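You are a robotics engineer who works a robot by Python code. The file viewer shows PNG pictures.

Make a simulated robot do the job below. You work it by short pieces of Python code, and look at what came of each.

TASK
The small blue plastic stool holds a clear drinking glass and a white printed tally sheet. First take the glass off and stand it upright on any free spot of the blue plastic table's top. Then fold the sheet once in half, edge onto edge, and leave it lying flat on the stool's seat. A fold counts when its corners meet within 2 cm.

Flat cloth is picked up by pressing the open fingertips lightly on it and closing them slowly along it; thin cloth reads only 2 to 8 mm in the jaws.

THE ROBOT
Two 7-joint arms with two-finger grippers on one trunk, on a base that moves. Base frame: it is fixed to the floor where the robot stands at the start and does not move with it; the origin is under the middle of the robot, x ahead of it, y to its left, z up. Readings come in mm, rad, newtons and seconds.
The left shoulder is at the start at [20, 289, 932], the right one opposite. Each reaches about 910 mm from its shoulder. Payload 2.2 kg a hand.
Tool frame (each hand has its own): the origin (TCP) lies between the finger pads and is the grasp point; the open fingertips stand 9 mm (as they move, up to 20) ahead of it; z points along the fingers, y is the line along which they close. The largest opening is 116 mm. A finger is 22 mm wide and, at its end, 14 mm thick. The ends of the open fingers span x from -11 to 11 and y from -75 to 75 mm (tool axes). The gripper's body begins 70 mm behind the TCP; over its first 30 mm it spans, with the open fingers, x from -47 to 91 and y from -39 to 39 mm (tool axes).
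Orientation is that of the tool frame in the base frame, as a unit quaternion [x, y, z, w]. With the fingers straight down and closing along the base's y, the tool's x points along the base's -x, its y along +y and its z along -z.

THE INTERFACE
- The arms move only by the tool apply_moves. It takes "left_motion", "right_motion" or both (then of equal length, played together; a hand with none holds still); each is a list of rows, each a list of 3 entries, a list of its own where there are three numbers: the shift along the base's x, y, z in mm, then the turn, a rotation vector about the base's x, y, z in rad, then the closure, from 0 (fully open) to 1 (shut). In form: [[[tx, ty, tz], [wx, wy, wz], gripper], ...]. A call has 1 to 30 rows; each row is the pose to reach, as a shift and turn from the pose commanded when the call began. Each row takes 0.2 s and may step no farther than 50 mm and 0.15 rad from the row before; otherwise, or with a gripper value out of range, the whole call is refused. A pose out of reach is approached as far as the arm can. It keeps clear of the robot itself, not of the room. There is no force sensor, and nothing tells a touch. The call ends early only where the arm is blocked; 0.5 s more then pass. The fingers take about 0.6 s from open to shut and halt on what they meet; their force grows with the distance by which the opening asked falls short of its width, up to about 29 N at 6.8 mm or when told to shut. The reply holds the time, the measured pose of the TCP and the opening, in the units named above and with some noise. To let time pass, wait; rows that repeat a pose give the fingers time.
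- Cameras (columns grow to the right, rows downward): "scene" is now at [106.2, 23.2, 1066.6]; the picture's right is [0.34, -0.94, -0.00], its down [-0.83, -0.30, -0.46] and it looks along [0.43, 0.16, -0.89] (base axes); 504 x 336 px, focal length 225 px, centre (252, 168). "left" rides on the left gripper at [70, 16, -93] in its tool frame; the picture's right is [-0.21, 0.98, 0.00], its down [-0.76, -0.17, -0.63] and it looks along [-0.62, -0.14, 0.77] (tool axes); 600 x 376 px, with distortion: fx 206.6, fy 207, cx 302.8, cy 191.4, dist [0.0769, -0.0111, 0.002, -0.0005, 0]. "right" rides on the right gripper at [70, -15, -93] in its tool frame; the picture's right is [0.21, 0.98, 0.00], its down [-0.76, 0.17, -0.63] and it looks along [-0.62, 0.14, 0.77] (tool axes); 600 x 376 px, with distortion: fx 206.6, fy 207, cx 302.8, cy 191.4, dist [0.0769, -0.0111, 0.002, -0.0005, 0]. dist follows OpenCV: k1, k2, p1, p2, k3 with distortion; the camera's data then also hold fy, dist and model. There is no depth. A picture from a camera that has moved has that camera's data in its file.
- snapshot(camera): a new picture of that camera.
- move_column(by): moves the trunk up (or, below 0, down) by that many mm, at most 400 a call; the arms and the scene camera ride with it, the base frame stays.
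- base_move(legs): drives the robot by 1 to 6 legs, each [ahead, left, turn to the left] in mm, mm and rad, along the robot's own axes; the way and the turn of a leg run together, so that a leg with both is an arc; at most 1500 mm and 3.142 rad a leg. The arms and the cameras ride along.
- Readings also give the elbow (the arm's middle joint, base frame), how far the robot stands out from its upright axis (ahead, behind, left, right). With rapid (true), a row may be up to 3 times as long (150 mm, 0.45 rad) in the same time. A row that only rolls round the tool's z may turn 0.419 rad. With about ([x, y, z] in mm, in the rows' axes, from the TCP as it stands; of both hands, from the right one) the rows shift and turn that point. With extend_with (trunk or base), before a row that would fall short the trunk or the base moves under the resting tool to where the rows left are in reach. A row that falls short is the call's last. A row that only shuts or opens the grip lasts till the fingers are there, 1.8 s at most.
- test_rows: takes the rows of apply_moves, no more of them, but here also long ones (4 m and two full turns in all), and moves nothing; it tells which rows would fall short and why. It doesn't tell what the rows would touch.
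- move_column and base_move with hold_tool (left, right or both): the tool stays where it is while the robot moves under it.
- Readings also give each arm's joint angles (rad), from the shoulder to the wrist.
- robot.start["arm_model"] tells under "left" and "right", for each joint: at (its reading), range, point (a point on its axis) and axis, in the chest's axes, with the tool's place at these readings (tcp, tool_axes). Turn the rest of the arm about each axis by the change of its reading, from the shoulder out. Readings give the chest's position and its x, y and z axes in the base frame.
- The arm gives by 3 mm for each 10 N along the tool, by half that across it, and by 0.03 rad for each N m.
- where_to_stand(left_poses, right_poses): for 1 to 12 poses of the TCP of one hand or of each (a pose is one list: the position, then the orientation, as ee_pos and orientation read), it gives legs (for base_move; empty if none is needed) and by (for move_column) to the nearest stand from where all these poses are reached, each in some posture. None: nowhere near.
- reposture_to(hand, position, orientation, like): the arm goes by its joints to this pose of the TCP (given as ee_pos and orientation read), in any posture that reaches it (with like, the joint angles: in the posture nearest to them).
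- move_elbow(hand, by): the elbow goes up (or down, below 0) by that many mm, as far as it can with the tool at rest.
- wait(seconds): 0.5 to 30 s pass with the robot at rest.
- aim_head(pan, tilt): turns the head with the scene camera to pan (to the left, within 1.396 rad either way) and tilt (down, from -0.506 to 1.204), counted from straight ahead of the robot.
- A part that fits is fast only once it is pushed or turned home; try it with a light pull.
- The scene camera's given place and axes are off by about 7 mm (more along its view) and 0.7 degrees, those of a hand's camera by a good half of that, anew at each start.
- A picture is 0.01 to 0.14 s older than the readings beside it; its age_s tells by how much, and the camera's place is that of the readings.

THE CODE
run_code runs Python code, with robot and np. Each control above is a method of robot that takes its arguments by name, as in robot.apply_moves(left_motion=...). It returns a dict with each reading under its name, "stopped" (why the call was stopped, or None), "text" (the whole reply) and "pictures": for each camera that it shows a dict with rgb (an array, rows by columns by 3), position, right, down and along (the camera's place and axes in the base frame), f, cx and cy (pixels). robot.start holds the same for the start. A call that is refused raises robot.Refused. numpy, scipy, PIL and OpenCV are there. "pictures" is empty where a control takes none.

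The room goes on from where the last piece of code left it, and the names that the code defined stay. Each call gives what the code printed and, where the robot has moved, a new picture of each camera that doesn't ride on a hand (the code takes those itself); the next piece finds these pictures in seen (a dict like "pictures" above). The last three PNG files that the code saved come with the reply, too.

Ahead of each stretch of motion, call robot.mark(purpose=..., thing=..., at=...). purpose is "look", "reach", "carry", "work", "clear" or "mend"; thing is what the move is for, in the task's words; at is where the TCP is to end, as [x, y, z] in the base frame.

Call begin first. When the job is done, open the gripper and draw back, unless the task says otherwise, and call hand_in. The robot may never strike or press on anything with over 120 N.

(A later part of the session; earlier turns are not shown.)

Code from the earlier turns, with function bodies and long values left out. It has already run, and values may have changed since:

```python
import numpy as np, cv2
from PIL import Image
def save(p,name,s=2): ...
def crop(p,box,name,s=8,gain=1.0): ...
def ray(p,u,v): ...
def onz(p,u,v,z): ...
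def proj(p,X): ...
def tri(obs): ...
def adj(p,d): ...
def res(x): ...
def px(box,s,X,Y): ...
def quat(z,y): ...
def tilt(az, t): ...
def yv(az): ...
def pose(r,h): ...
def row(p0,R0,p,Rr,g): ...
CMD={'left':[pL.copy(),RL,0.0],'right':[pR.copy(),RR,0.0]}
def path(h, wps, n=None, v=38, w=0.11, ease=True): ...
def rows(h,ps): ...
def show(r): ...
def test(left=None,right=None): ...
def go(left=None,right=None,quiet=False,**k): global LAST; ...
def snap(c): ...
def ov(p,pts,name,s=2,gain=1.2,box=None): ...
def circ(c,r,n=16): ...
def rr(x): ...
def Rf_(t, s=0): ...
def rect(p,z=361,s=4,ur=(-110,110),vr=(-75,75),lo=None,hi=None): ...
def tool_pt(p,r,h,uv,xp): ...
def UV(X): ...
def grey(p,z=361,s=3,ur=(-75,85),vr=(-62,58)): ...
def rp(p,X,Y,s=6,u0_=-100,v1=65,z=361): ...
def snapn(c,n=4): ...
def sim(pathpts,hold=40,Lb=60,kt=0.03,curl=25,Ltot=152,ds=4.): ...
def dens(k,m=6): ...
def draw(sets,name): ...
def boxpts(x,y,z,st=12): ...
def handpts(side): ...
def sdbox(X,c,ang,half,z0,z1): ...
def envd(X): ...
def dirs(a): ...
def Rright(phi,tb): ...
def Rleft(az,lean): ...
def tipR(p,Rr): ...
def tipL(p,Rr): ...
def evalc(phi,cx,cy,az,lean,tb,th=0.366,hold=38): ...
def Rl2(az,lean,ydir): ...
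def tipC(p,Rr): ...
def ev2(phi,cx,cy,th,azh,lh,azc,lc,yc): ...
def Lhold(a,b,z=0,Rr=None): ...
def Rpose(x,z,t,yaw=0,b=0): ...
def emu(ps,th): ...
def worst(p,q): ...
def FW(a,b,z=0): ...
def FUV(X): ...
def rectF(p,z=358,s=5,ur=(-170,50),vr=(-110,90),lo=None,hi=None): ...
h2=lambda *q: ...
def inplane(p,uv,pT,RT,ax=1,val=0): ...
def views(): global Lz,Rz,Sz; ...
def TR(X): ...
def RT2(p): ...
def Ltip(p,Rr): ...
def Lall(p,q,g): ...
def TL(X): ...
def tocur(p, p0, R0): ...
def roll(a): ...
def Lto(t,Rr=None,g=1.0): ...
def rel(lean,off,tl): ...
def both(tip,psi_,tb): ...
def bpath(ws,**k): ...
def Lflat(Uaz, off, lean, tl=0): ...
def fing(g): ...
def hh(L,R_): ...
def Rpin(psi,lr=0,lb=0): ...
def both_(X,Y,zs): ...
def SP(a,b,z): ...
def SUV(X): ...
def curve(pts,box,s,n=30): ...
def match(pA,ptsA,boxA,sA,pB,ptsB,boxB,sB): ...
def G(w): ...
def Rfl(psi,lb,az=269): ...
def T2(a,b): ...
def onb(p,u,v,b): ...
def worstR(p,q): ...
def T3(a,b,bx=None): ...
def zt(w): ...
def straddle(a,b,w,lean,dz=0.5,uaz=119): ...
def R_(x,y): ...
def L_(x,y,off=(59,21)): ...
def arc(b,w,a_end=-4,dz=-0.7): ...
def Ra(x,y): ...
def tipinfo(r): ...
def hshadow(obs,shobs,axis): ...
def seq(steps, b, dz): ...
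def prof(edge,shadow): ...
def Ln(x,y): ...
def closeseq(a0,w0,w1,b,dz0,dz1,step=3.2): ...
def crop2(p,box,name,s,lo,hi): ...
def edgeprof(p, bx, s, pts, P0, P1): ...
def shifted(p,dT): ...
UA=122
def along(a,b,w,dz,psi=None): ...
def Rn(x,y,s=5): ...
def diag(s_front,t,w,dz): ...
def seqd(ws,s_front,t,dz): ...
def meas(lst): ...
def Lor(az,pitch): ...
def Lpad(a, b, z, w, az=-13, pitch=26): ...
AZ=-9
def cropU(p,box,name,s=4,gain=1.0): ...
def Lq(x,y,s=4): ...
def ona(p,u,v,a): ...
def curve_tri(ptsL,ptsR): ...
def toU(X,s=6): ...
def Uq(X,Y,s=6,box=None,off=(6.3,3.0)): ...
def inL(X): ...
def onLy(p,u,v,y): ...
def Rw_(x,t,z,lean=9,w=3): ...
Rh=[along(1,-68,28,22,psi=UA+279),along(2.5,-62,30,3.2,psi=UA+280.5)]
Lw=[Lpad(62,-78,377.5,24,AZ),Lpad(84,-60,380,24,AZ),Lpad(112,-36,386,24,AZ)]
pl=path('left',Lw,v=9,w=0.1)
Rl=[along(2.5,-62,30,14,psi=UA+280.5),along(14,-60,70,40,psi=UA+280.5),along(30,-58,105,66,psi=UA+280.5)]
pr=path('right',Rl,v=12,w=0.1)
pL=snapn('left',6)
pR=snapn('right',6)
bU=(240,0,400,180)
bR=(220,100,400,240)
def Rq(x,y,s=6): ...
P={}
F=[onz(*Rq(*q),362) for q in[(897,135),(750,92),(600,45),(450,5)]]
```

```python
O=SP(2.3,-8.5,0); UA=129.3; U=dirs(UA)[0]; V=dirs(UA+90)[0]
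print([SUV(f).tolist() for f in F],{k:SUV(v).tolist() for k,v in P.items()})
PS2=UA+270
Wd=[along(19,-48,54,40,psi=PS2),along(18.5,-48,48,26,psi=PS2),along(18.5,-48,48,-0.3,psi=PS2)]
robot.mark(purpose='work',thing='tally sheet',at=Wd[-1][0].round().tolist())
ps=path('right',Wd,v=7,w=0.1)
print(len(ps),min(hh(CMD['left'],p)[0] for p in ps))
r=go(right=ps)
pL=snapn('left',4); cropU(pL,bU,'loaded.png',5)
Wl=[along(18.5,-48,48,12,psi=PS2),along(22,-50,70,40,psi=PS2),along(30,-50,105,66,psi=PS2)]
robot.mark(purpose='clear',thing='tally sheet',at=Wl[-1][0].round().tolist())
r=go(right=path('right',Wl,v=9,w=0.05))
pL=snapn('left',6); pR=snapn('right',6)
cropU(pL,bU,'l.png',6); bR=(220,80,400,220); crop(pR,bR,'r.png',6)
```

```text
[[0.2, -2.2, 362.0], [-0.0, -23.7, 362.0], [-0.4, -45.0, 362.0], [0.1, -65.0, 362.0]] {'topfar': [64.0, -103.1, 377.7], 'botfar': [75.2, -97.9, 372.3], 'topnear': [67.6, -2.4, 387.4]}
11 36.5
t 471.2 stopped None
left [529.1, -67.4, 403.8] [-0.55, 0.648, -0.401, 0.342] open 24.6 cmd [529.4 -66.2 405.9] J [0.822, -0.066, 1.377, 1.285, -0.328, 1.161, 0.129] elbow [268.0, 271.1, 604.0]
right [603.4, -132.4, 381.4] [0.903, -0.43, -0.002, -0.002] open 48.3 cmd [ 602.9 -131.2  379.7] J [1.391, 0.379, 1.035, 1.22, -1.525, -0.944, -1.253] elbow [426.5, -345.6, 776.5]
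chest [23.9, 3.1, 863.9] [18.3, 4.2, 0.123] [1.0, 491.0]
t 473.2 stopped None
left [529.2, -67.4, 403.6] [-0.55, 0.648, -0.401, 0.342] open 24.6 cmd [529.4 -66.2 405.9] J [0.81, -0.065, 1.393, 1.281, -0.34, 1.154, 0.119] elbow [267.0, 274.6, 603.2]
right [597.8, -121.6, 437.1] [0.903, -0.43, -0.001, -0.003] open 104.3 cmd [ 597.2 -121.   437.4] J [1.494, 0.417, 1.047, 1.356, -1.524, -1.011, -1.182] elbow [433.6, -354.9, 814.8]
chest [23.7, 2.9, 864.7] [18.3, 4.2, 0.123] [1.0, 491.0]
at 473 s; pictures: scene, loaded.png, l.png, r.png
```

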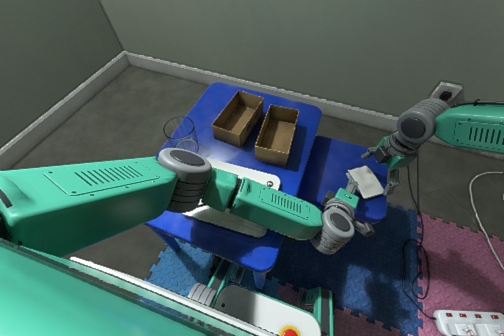

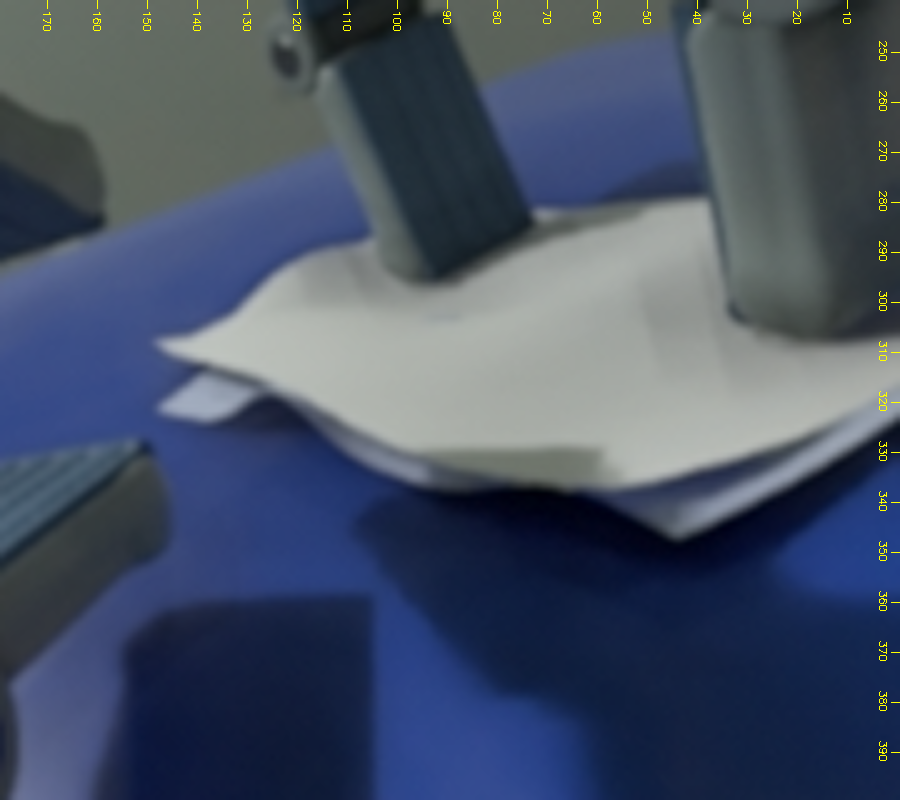

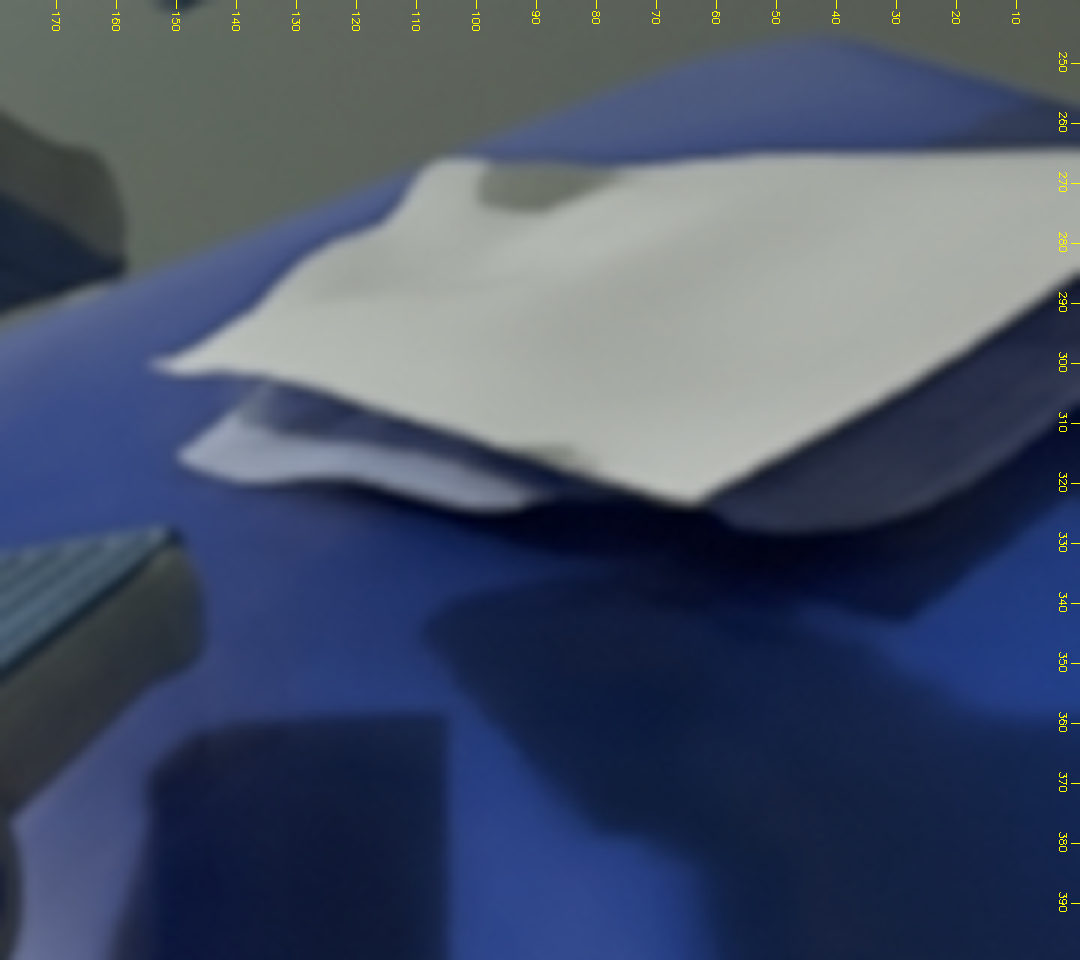

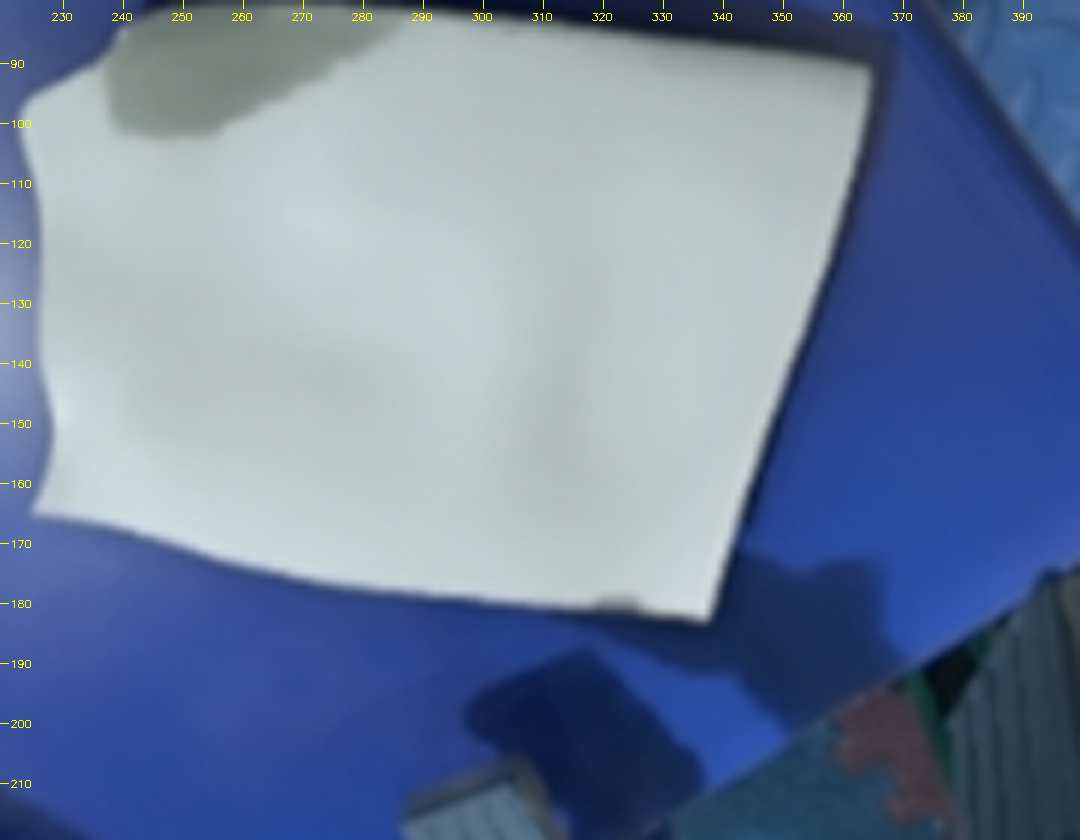

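```python
pL=snapn('left',12); pR=snapn('right',12)
pL1,pR1=pL,pR
P={}
for nm,a,b in[('topfar',(32,514),(150,364)),('topnear',(711,623),(700,504)),('ear',(22,105),(430,160))]:
    X,e=tri([Rq(*a),Uq(*b)]); P[nm]=X; print(nm,SUV(X).tolist(),e)
print('botfar',[SUV(onz(*Uq(177,457),z)).tolist() for z in(360,363,366,369)])
print('botnear',[SUV(onz(*Uq(745,531),z)).tolist() for z in(364,368,372,376)])
print(SUV(pL['position']))
crop2(pL,(295,20,355,110),'a.png',12,0,130); Image.open('a.png').rotate(-90,expand=True).save('a.png')
crop(pR,(190,50,420,230),'r.png',5)
```

```text
topfar [65.3, -108.2, 378.2] [0.6, 0.6]
topnear [65.5, -6.1, 374.1] [1.5, 1.5]
ear [7.7, -105.2, 386.3] [0.4, 0.4]
botfar [[65.9, -111.4, 360.0], [68.8, -103.5, 363.0], [71.7, -95.6, 366.0], [74.6, -87.6, 369.0]]
botnear [[55.1, -12.4, 364.0], [59.8, -6.9, 368.0], [64.5, -1.5, 372.0], [69.2, 3.9, 376.0]]
[135.6  81.2 432.8]
at 473 s; pictures: a.png, r.png
```

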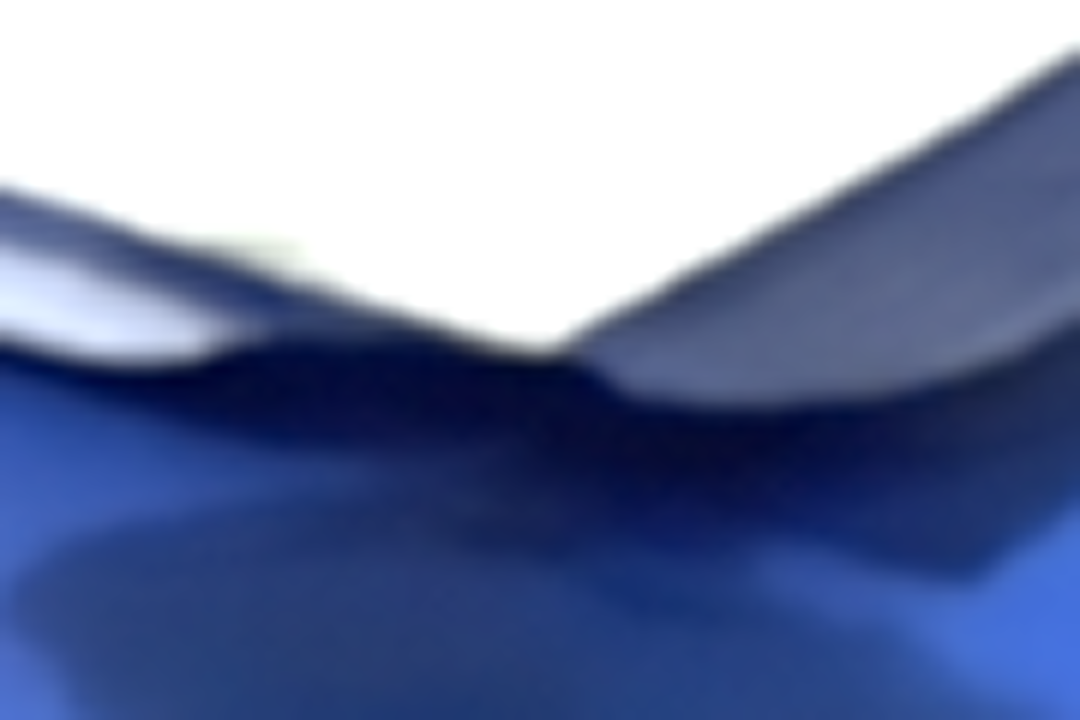

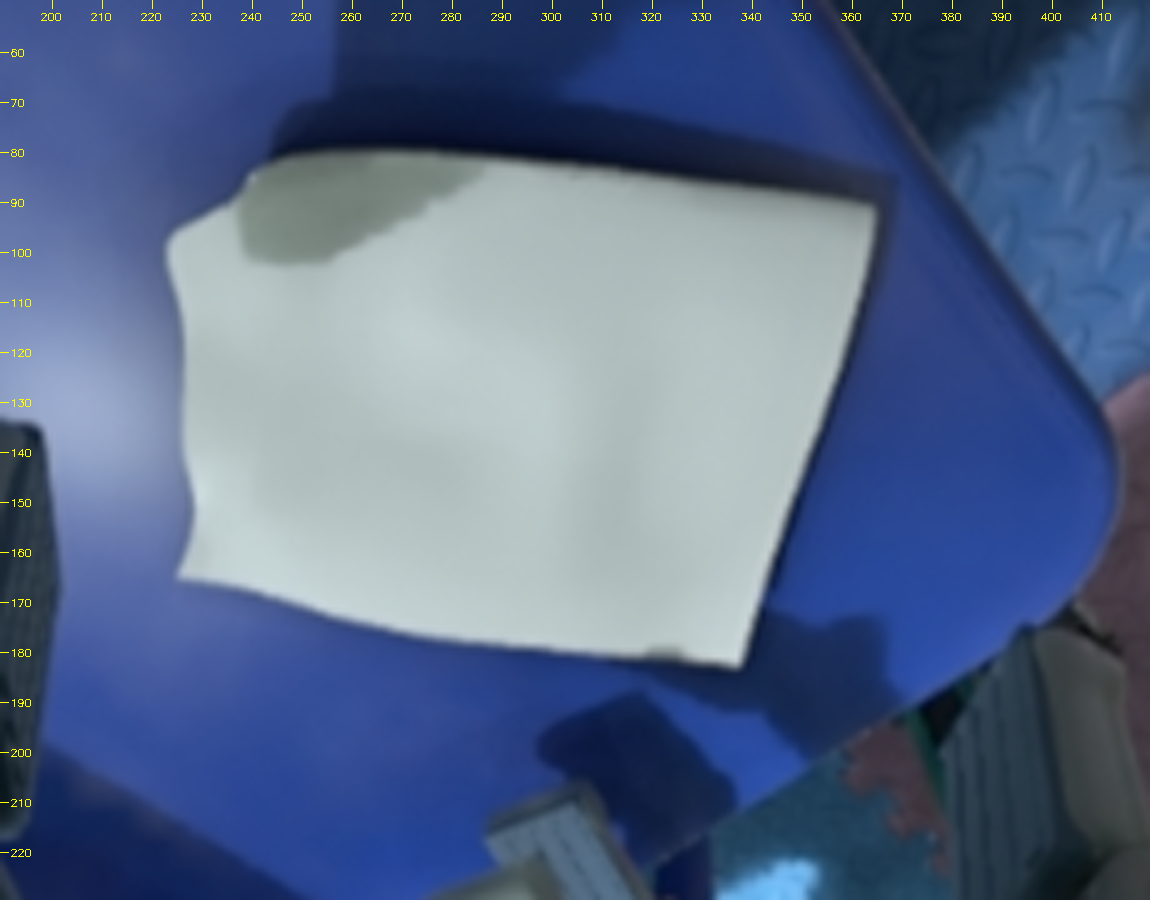

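```python
k=np.array([-0.565,0.434])
bR2=(190,50,420,230)
def Rq2(x,y): return (pR,)+px(bR2,5,x,y)
S=np.array([SUV(onz(*Rq2(*s),358)) for s in[(275,125),(310,97),(400,88),(500,92),(600,106),(700,130),(800,155),(897,177)]])
print(S.tolist())
for e in[(265,165),(300,153),(400,150),(520,160),(640,175),(760,191),(876,207)]:
    best=None
    for z in np.arange(358,400,0.25):
        Pp=SUV(onz(*Rq2(*e),z)); q=Pp[:2]+k*(z-358); err=abs(np.interp(q[1],S[:,1],S[:,0])-q[0])
        if best is None or err<best[0]: best=(err,Pp)
    print(e,best[1].tolist())
r=robot.wait(seconds=5)
pL=snapn('left',8); pR=snapn('right',8)
d=np.abs(pL['rgb']-pL1['rgb'])[0:180,240:400]; print('diff',d.mean().round(2),d.max().round(1))
cropU(pL,bU,'l.png',6)
```

```text
[[-1.1, -98.3, 358.0], [-5.6, -93.6, 358.0], [-9.6, -81.3, 358.0], [-12.2, -67.5, 358.0], [-13.6, -53.3, 358.0], [-13.7, -38.5, 358.0], [-13.6, -23.2, 358.0], [-13.8, -8.2, 358.0]]
(265, 165) [0.9, -96.9, 371.0]
(300, 153) [-1.1, -92.7, 369.2]
(400, 150) [-4.6, -79.4, 369.2]
(520, 160) [-6.9, -63.2, 369.0]
(640, 175) [-8.3, -46.5, 367.5]
(760, 191) [-9.4, -28.9, 365.2]
(876, 207) [-10.5, -11.4, 363.8]
diff 1.92 26.6
at 478 s; pictures: scene, l.png
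```

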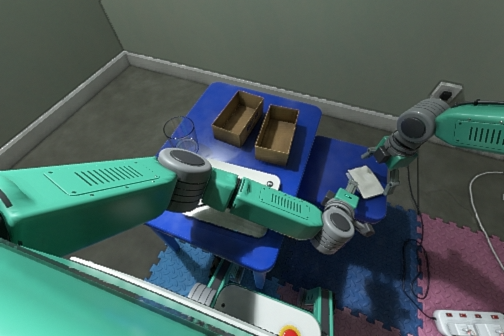

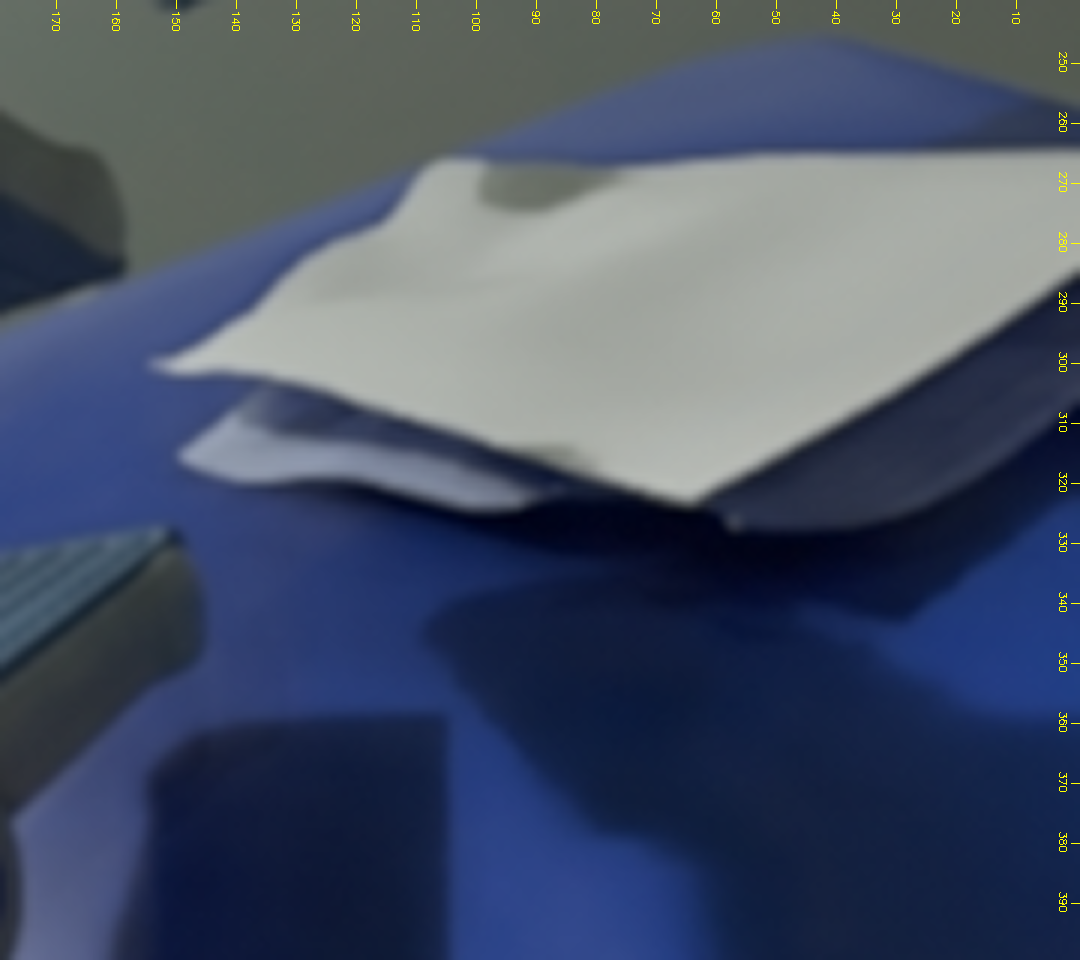

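```python
Wd=[along(14,-63,66,42,psi=PS2),along(12,-65,62,28,psi=PS2),along(8.5,-65.5,62,13,psi=PS2),along(8,-65.5,62,-0.3,psi=PS2)]
robot.mark(purpose='work',thing='tally sheet',at=Wd[-1][0].round().tolist())
ps=path('right',Wd,v=6,w=0.1)
print(len(ps),min(hh(CMD['left'],p)[0] for p in ps),[round(114.4-116*p[2]) for p in ps])
r=go(right=ps)
pL=snapn('left',4); cropU(pL,bU,'loaded.png',5)
Wl=[along(8,-65.5,62,14,psi=PS2),along(10,-65,62,32,psi=PS2),along(18,-60,80,52,psi=PS2),along(28,-56,105,68,psi=PS2)]
robot.mark(purpose='clear',thing='tally sheet',at=Wl[-1][0].round().tolist())
r=go(right=path('right',Wl,v=9,w=0.05))
pL=snapn('left',8); pR=snapn('right',8)
cropU(pL,bU,'l.png',6); bR=(210,70,390,210); crop(pR,bR,'r.png',6)
```

```text
15 50.0 [102, 96, 88, 81, 73, 66, 64, 63, 62, 62, 62, 62, 62, 62, 62]
t 481.8 stopped None
left [529.2, -67.6, 403.7] [-0.55, 0.648, -0.401, 0.342] open 24.6 cmd [529.4 -66.2 405.9] J [0.808, -0.066, 1.391, 1.276, -0.34, 1.152, 0.119] elbow [262.4, 270.5, 601.0]
right [623.8, -127.7, 381.3] [0.904, -0.428, -0.001, -0.003] open 62.2 cmd [ 623.1 -128.2  378.7] J [1.363, 0.339, 1.065, 1.105, -1.491, -0.965, -1.337] elbow [427.6, -333.6, 769.9]
chest [24.3, 1.5, 865.5] [18.3, 4.2, 0.123] [1.0, 491.0]
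t 484.2 stopped None
left [529.3, -67.6, 403.6] [-0.55, 0.648, -0.401, 0.342] open 24.6 cmd [529.4 -66.2 405.9] J [0.808, -0.066, 1.393, 1.279, -0.34, 1.154, 0.119] elbow [265.0, 269.8, 602.9]
right [603.2, -120.1, 438.4] [0.904, -0.427, -0.001, -0.005] open 104.8 cmd [ 603.1 -118.8  439.4] J [1.496, 0.407, 1.051, 1.335, -1.508, -1.009, -1.204] elbow [433.0, -353.4, 814.6]
chest [24.2, 2.1, 865.4] [18.3, 4.2, 0.123] [1.0, 491.0]
at 484 s; pictures: scene, loaded.png, l.png, r.png
```

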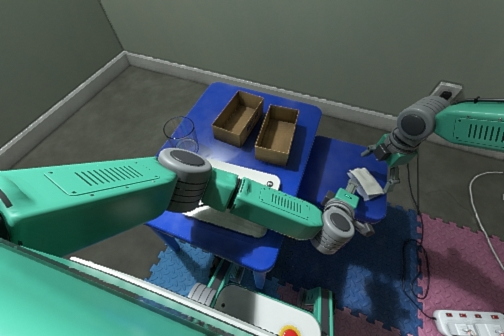

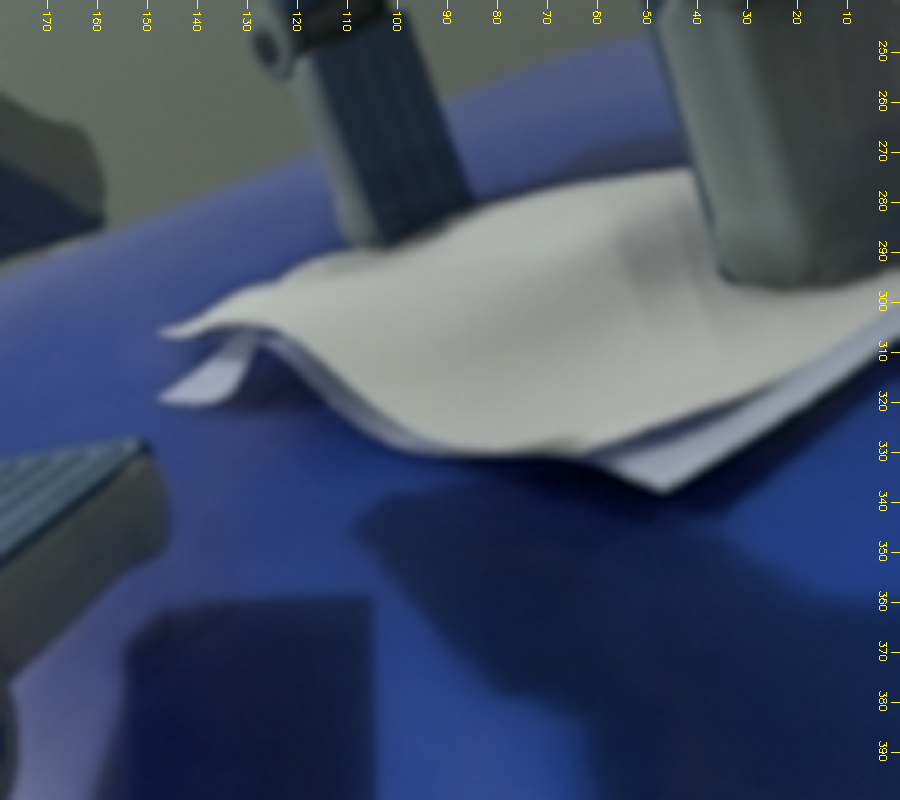

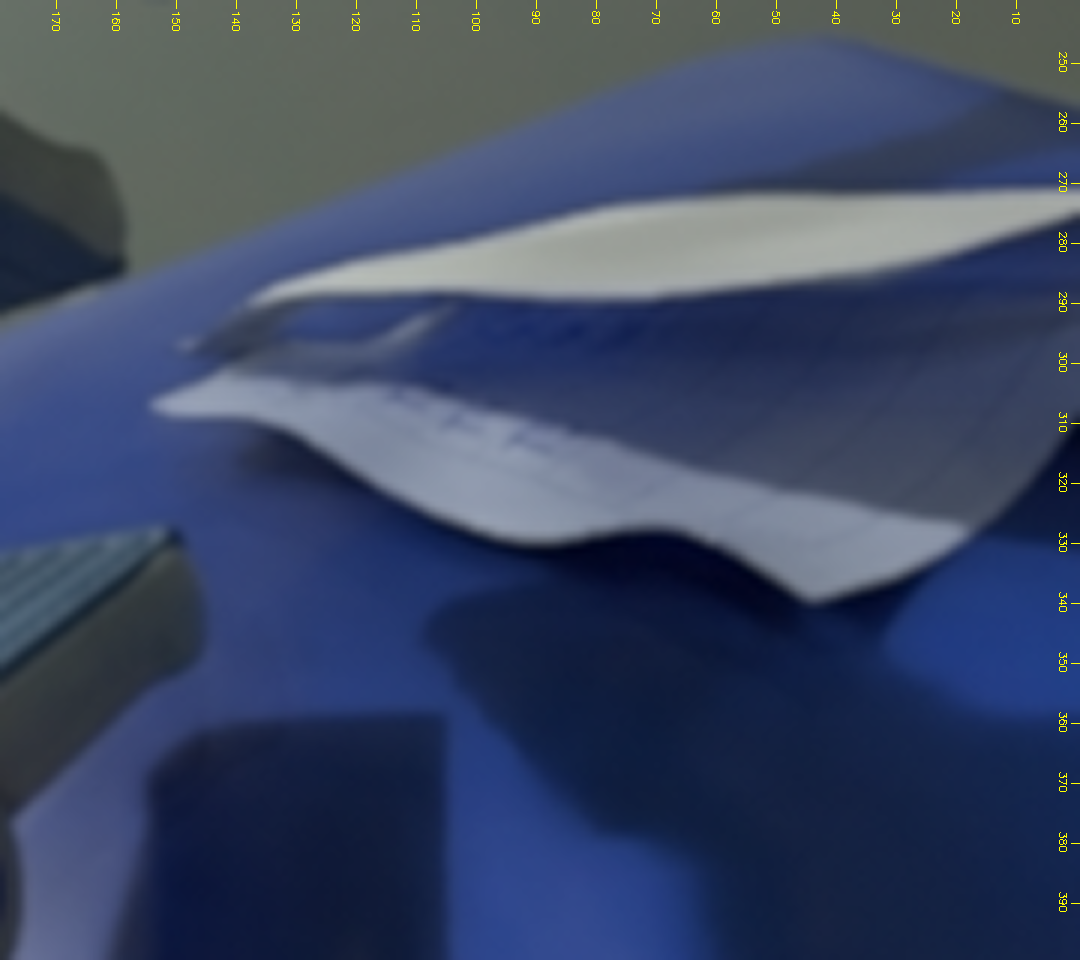

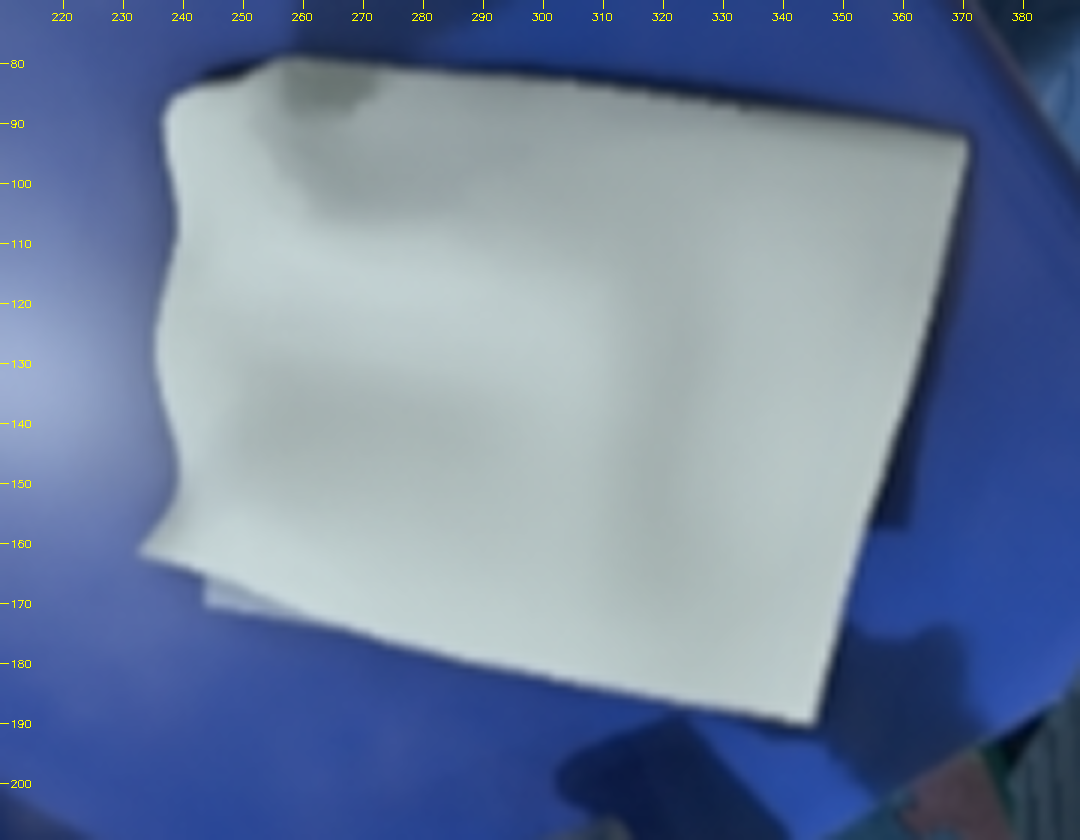

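```python
F=[onz(*Rq(*q),362) for q in[(968,138),(800,112),(600,82),(420,67),(290,57)]]; print([SUV(f).tolist() for f in F])
print('near edge',[SUV(onz(*Rq(*q),z)).tolist() for q,z in[((968,138),362),((940,290),374),((905,420),380)]])
print('far edge',[SUV(onz(*Rq(*q),z)).tolist() for q,z in[((167,105),372),((177,220),374),((155,345),378)]])
for nm,a,b in[('topfar',(138,552),(177,346)),('botfar',(205,604),(150,405))]:
    X,e=tri([Rq(*a),Uq(*b)]); print(nm,SUV(X).tolist(),e)
```

```text
[[-11.5, -11.7, 362.0], [-10.0, -33.1, 362.0], [-7.9, -58.2, 362.0], [-4.7, -80.0, 362.0], [-2.2, -95.4, 362.0]]
near edge [[-11.5, -11.7, 362.0], [3.2, -11.6, 374.0], [18.0, -11.3, 380.0]]
far edge [[3.6, -107.5, 372.0], [15.6, -105.8, 374.0], [30.3, -107.4, 378.0]]
topfar [60.0, -108.6, 378.8] [1.2, 1.2]
botfar [70.8, -100.4, 374.4] [0.6, 0.6]
at 484 s; pictures: none, as the robot has not moved
```

```python
O=SP(-11.5,-11.5,0); UA=135; U=dirs(UA)[0]; V=dirs(UA+90)[0]; print(O,[SUV(f).tolist() for f in F])
PS2=UA+270
Wd=[along(19,-49,54,42,psi=PS2),along(18,-49,50,27,psi=PS2),along(25,-49,50,13,psi=PS2),along(29,-49,50,4,psi=PS2),along(29.5,-49,50,-0.3,psi=PS2)]
robot.mark(purpose='work',thing='tally sheet',at=Wd[-1][0].round().tolist())
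ps=path('right',Wd,v=6.5,w=0.1)
print(len(ps),min(hh(CMD['left'],p)[0] for p in ps))
r=go(right=ps)
pL=snapn('left',4); cropU(pL,bU,'loaded.png',5)
Wl=[along(29.5,-49,50,14,psi=PS2),along(30,-49,52,32,psi=PS2),along(32,-49,80,52,psi=PS2),along(34,-49,105,68,psi=PS2)]
robot.mark(purpose='clear',thing='tally sheet',at=Wl[-1][0].round().tolist())
r=go(right=path('right',Wl,v=9,w=0.05))
pL=snapn('left',8); pR=snapn('right',8)
cropU(pL,bU,'l.png',6); bR=(210,70,390,210); crop(pR,bR,'r.png',6)
```

```text
[ 593.64540905 -177.51235143    0.        ] [[0.0, -0.2, 362.0], [-0.6, -21.7, 362.0], [-1.1, -46.8, 362.0], [-0.0, -68.8, 362.0], [0.9, -84.4, 362.0]]
14 35.4
t 487.3 stopped None
left [529.2, -67.7, 403.7] [-0.55, 0.648, -0.401, 0.342] open 24.6 cmd [529.4 -66.2 405.9] J [0.81, -0.065, 1.393, 1.285, -0.339, 1.157, 0.115] elbow [265.5, 268.6, 600.5]
right [608.2, -122.8, 381.2] [0.923, -0.385, 0.0, 0.0] open 50.7 cmd [ 607.4 -122.   379.6] J [1.389, 0.349, 1.033, 1.187, -1.513, -0.951, -1.358] elbow [426.9, -333.7, 776.2]
chest [24.0, 3.7, 863.7] [18.3, 4.2, 0.123] [1.0, 491.0]
t 489.3 stopped None
left [529.3, -67.6, 403.5] [-0.55, 0.648, -0.401, 0.342] open 24.6 cmd [529.4 -66.2 405.9] J [0.81, -0.065, 1.393, 1.285, -0.339, 1.157, 0.115] elbow [265.5, 268.6, 600.5]
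right [605.3, -119.6, 438.4] [0.923, -0.384, 0.0, -0.001] open 105.0 cmd [ 604.3 -118.8  439.4] J [1.499, 0.401, 1.047, 1.328, -1.501, -1.014, -1.3] elbow [432.1, -350.3, 814.7]
chest [24.2, 3.6, 863.6] [18.3, 4.2, 0.123] [1.0, 491.0]
at 489 s; pictures: scene, loaded.png, l.png, r.png
```

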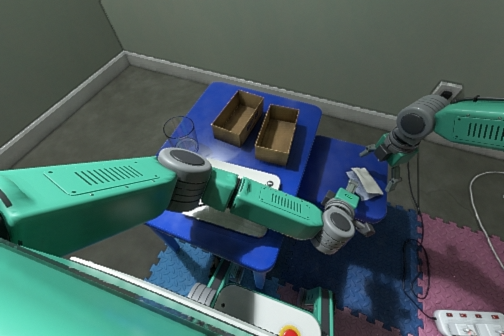

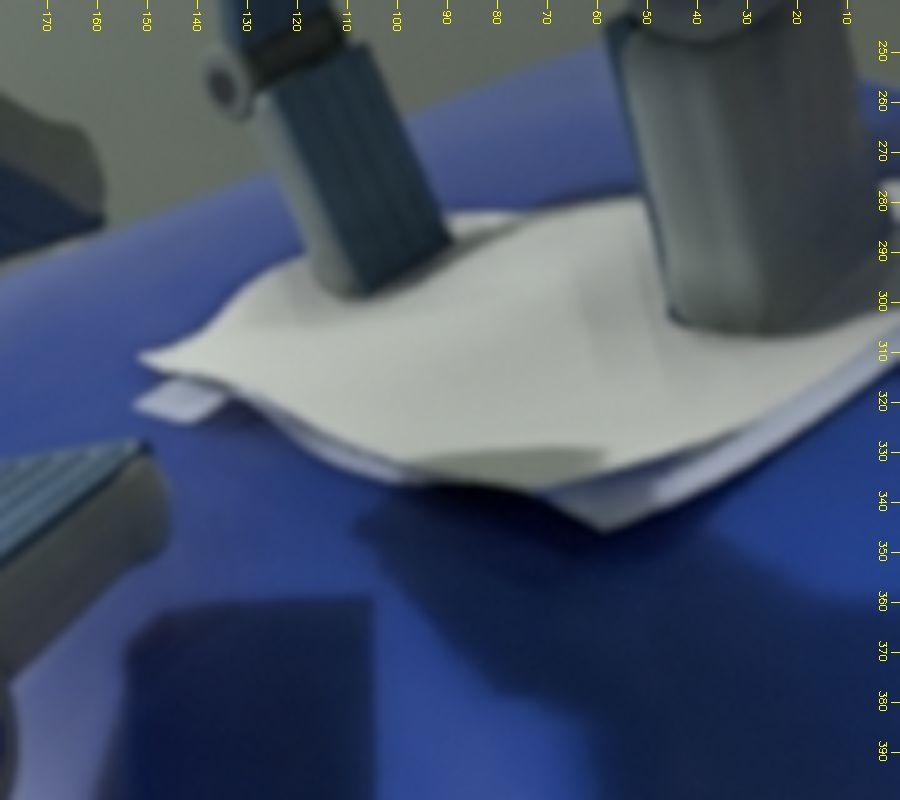

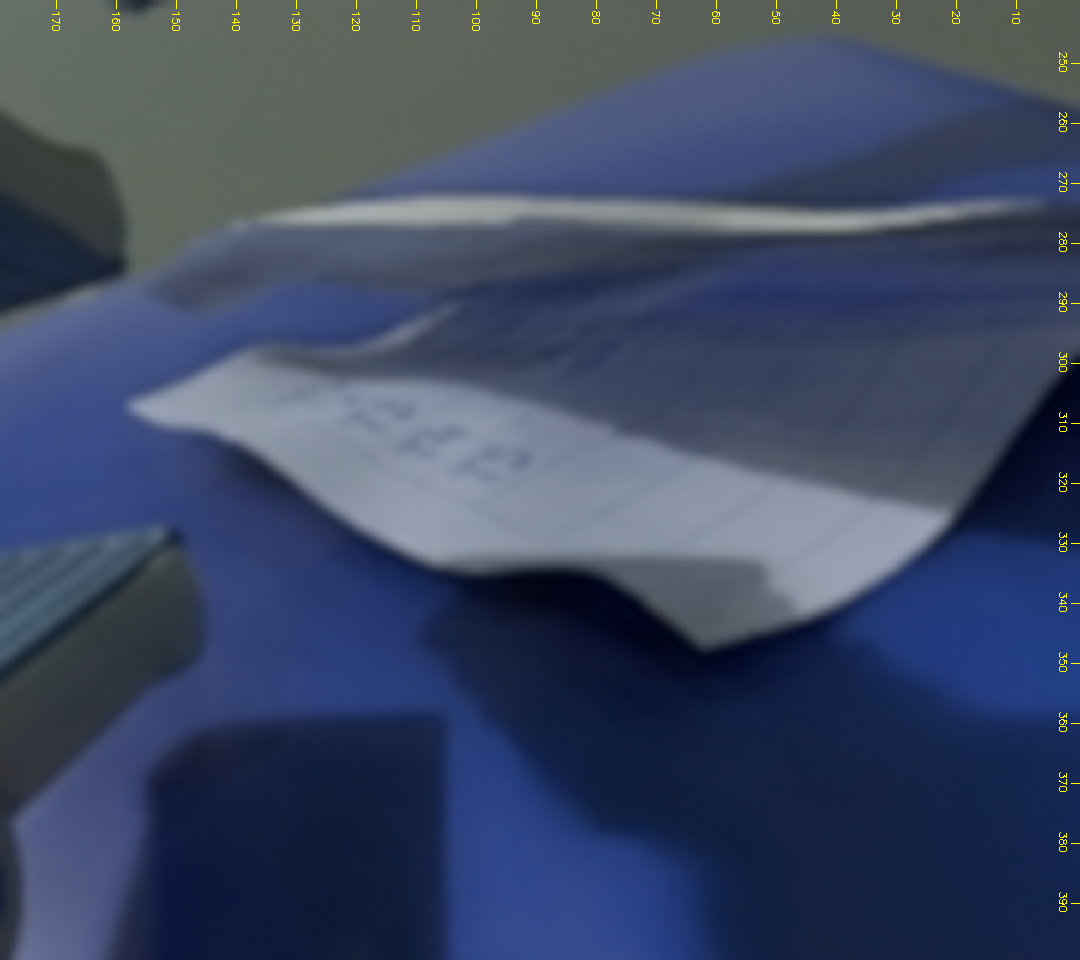

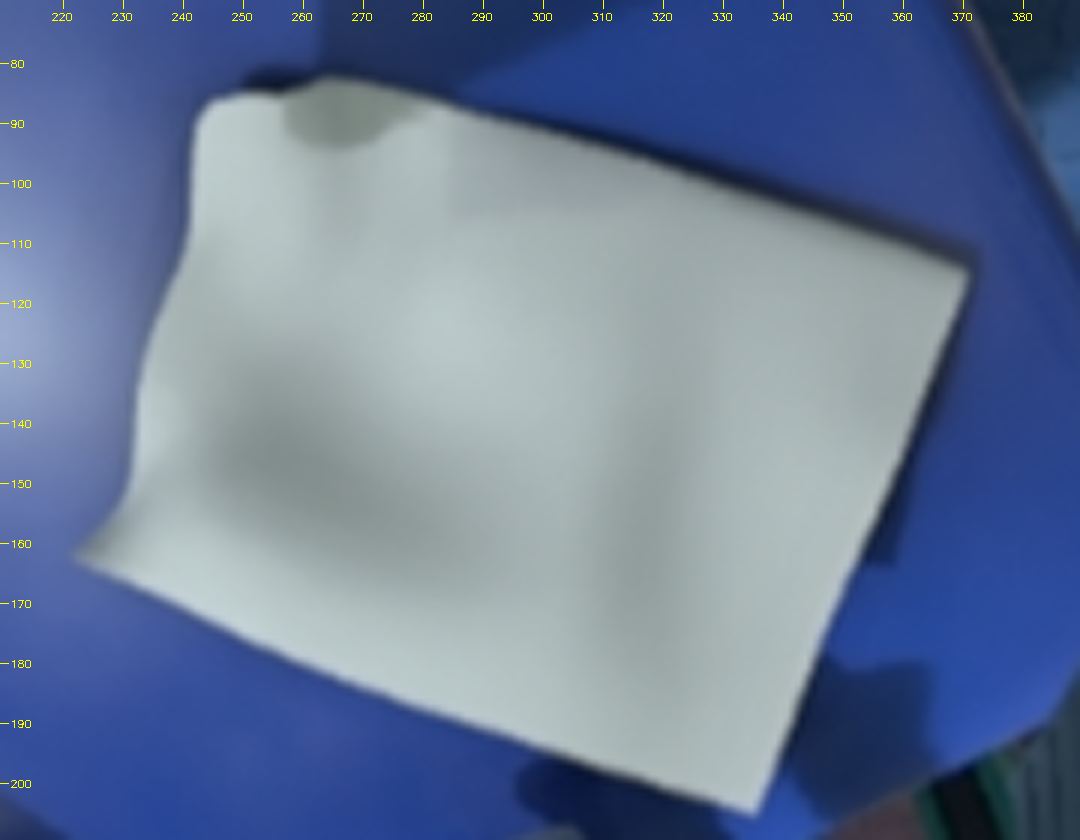

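```python
F=[onz(*Rq(*q),362) for q in[(968,272),(800,207),(620,152),(450,103),(330,76)]]; print([SUV(f).tolist() for f in F])
print('near edge',[SUV(onz(*Rq(*q),z)).tolist() for q,z in[((968,272),362),((925,400),374),((880,510),382)]])
print('far edge',[SUV(onz(*Rq(*q),z)).tolist() for q,z in[((200,108),370),((188,255),374),((142,370),382)]])
```

```text
[[9.9, 2.8, 362.0], [6.6, -22.1, 362.0], [5.0, -46.7, 362.0], [4.2, -68.7, 362.0], [4.5, -83.5, 362.0]]
near edge [[9.9, 2.8, 362.0], [23.5, -0.3, 374.0], [36.4, -3.1, 382.0]]
far edge [[9.4, -97.2, 370.0], [25.3, -97.5, 374.0], [37.7, -101.1, 382.0]]
at 489 s; pictures: none, as the robot has not moved
```

```python
O=SP(8.8,2,0); UA=131; U=dirs(UA)[0]; V=dirs(UA+90)[0]; print(O,[SUV(f).tolist() for f in F])
PS2=UA+270; Bc=-50
Wd=[along(17,Bc,56,46,psi=PS2),along(16,Bc,51,30,psi=PS2),along(21,Bc,51,14,psi=PS2),along(25,Bc,51,4,psi=PS2),along(25,Bc,51,-0.5,psi=PS2)]
robot.mark(purpose='work',thing='tally sheet',at=Wd[-1][0].round().tolist())
ps=path('right',Wd,v=6.5,w=0.1)
ps+=[along(25,Bc,w,-0.5,psi=PS2) for w in(48,45,45)]
print(len(ps),min(hh(CMD['left'],p)[0] for p in ps))
r=go(right=ps)
pL=snapn('left',4); pR=snapn('right',4); cropU(pL,bU,'l.png',6); bR=(170,90,450,290); crop(pR,bR,'r.png',4)
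```

```text
[ 586.00865581 -172.70402532    0.        ] [[1.0, 0.8, 362.0], [-0.6, -24.2, 362.0], [-0.4, -48.9, 362.0], [0.3, -70.9, 362.0], [1.7, -85.6, 362.0]]
16 34.3
t 493.6 stopped None
left [529.2, -67.6, 403.7] [-0.55, 0.648, -0.401, 0.342] open 24.6 cmd [529.4 -66.2 405.9] J [0.808, -0.066, 1.391, 1.276, -0.342, 1.15, 0.12] elbow [265.1, 271.6, 602.5]
right [608.4, -121.7, 382.1] [0.909, -0.416, -0.001, 0.0] open 44.4 cmd [ 607.3 -121.   379.6] J [1.37, 0.351, 1.061, 1.175, -1.529, -0.965, -1.297] elbow [423.5, -336.0, 772.1]
chest [21.8, 2.7, 865.8] [18.3, 4.2, 0.123] [1.0, 491.0]
at 494 s; pictures: scene, l.png, r.png
```

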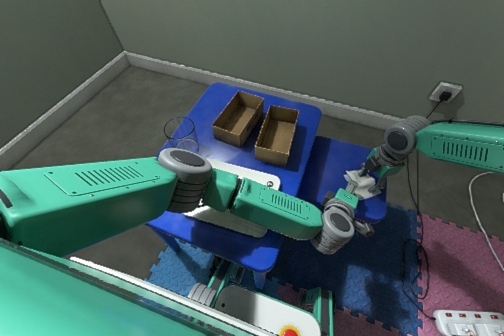

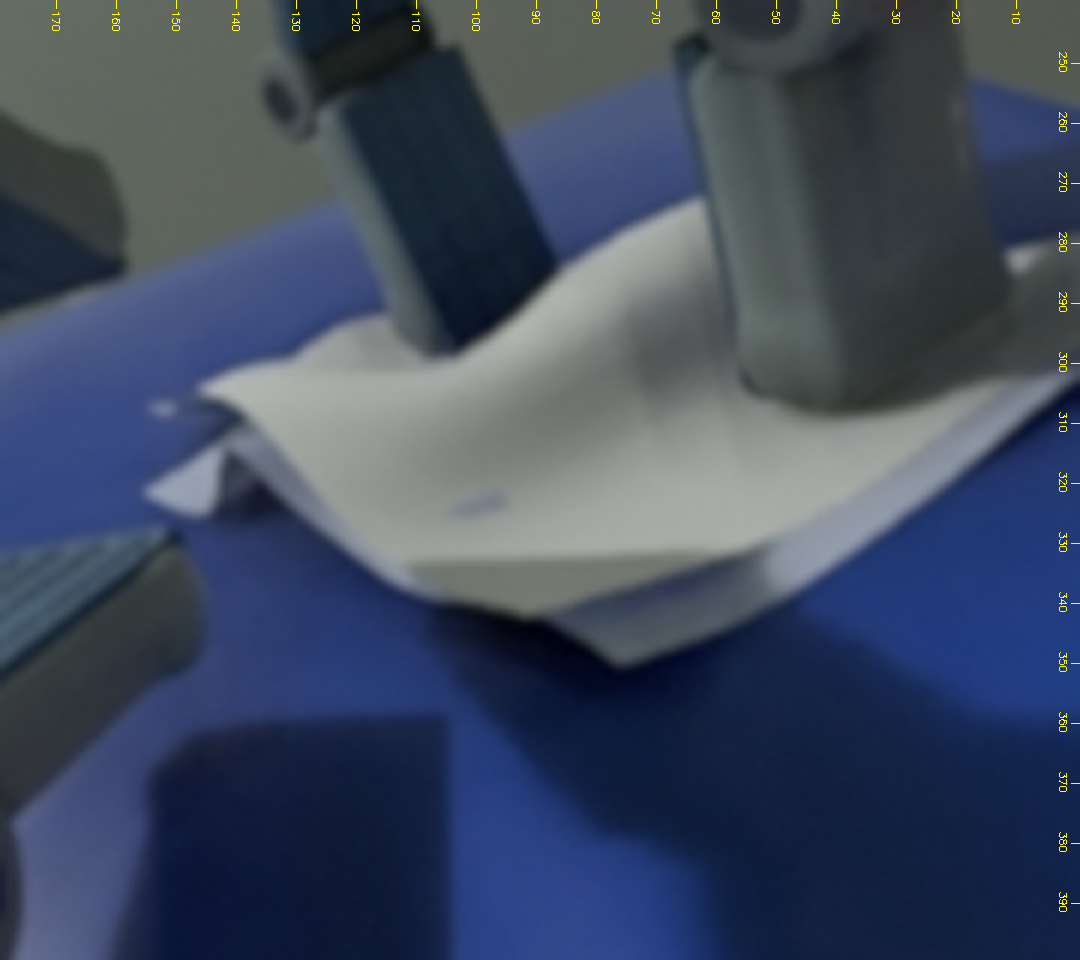

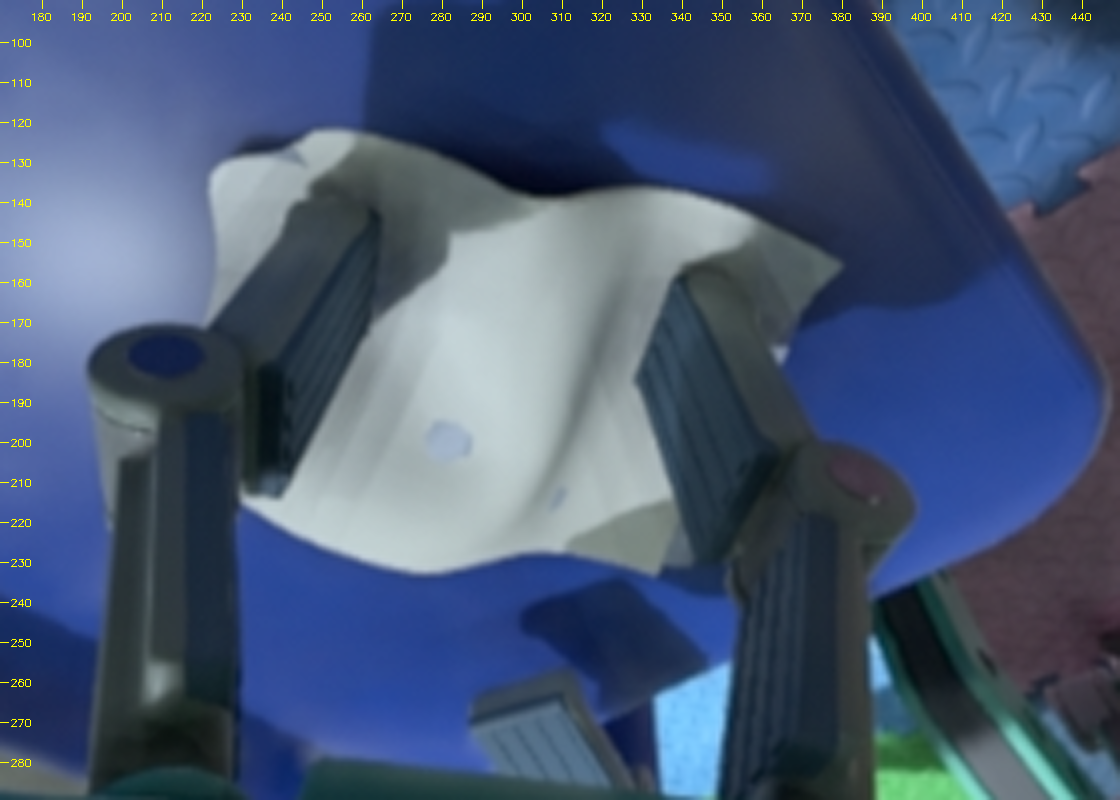

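```python
ps=[along(25,Bc,w,-0.2,psi=PS2) for w in(41.5,40,40)]
robot.mark(purpose='work',thing='tally sheet',at=ps[-1][0].round().tolist())
r=go(right=ps)
pL=snapn('left',3); pR=snapn('right',3); cropU(pL,bU,'l1.png',4); crop(pR,(170,90,450,270),'r1.png',4)
a_=np.array(Image.open('l1.png')); b_=np.array(Image.open('r1.png')); h_=min(len(a_),len(b_)); Image.fromarray(np.hstack([a_[:h_],b_[:h_]])).save('loaded.png')
Wl=[along(25,Bc,42,5,psi=PS2),along(25,Bc,47,16,psi=PS2),along(26,Bc,56,34,psi=PS2),along(28,Bc,80,52,psi=PS2),along(30,Bc,105,68,psi=PS2)]
robot.mark(purpose='clear',thing='tally sheet',at=Wl[-1][0].round().tolist())
r=go(right=path('right',Wl,v=8,w=0.05))
pL=snapn('left',8); pR=snapn('right',8)
cropU(pL,bU,'l.png',6); bR=(210,70,390,210); crop(pR,bR,'r.png',6)
```

```text
t 494.8 stopped None
left [529.1, -67.7, 403.7] [-0.55, 0.648, -0.401, 0.342] open 24.6 cmd [529.4 -66.2 405.9] J [0.808, -0.066, 1.391, 1.276, -0.342, 1.152, 0.12] elbow [265.1, 271.6, 602.5]
right [608.0, -122.2, 382.3] [0.909, -0.416, -0.002, -0.001] open 41.4 cmd [ 607.3 -121.   380. ] J [1.372, 0.353, 1.061, 1.178, -1.529, -0.963, -1.297] elbow [425.9, -334.6, 773.5]
chest [21.8, 2.8, 865.8] [18.3, 4.2, 0.123] [1.0, 491.0]
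t 497.4 stopped None
left [529.3, -67.6, 403.6] [-0.55, 0.648, -0.401, 0.342] open 24.6 cmd [529.4 -66.2 405.9] J [0.81, -0.065, 1.393, 1.283, -0.339, 1.155, 0.117] elbow [267.1, 270.8, 603.9]
right [604.5, -116.9, 439.5] [0.91, -0.416, 0.0, -0.003] open 104.8 cmd [ 604.1 -117.3  439.4] J [1.491, 0.405, 1.061, 1.332, -1.517, -1.021, -1.227] elbow [433.9, -352.9, 807.9]
chest [23.5, 3.6, 864.6] [18.3, 4.2, 0.123] [1.0, 491.0]
at 497 s; pictures: scene, loaded.png, l.png, r.png
```

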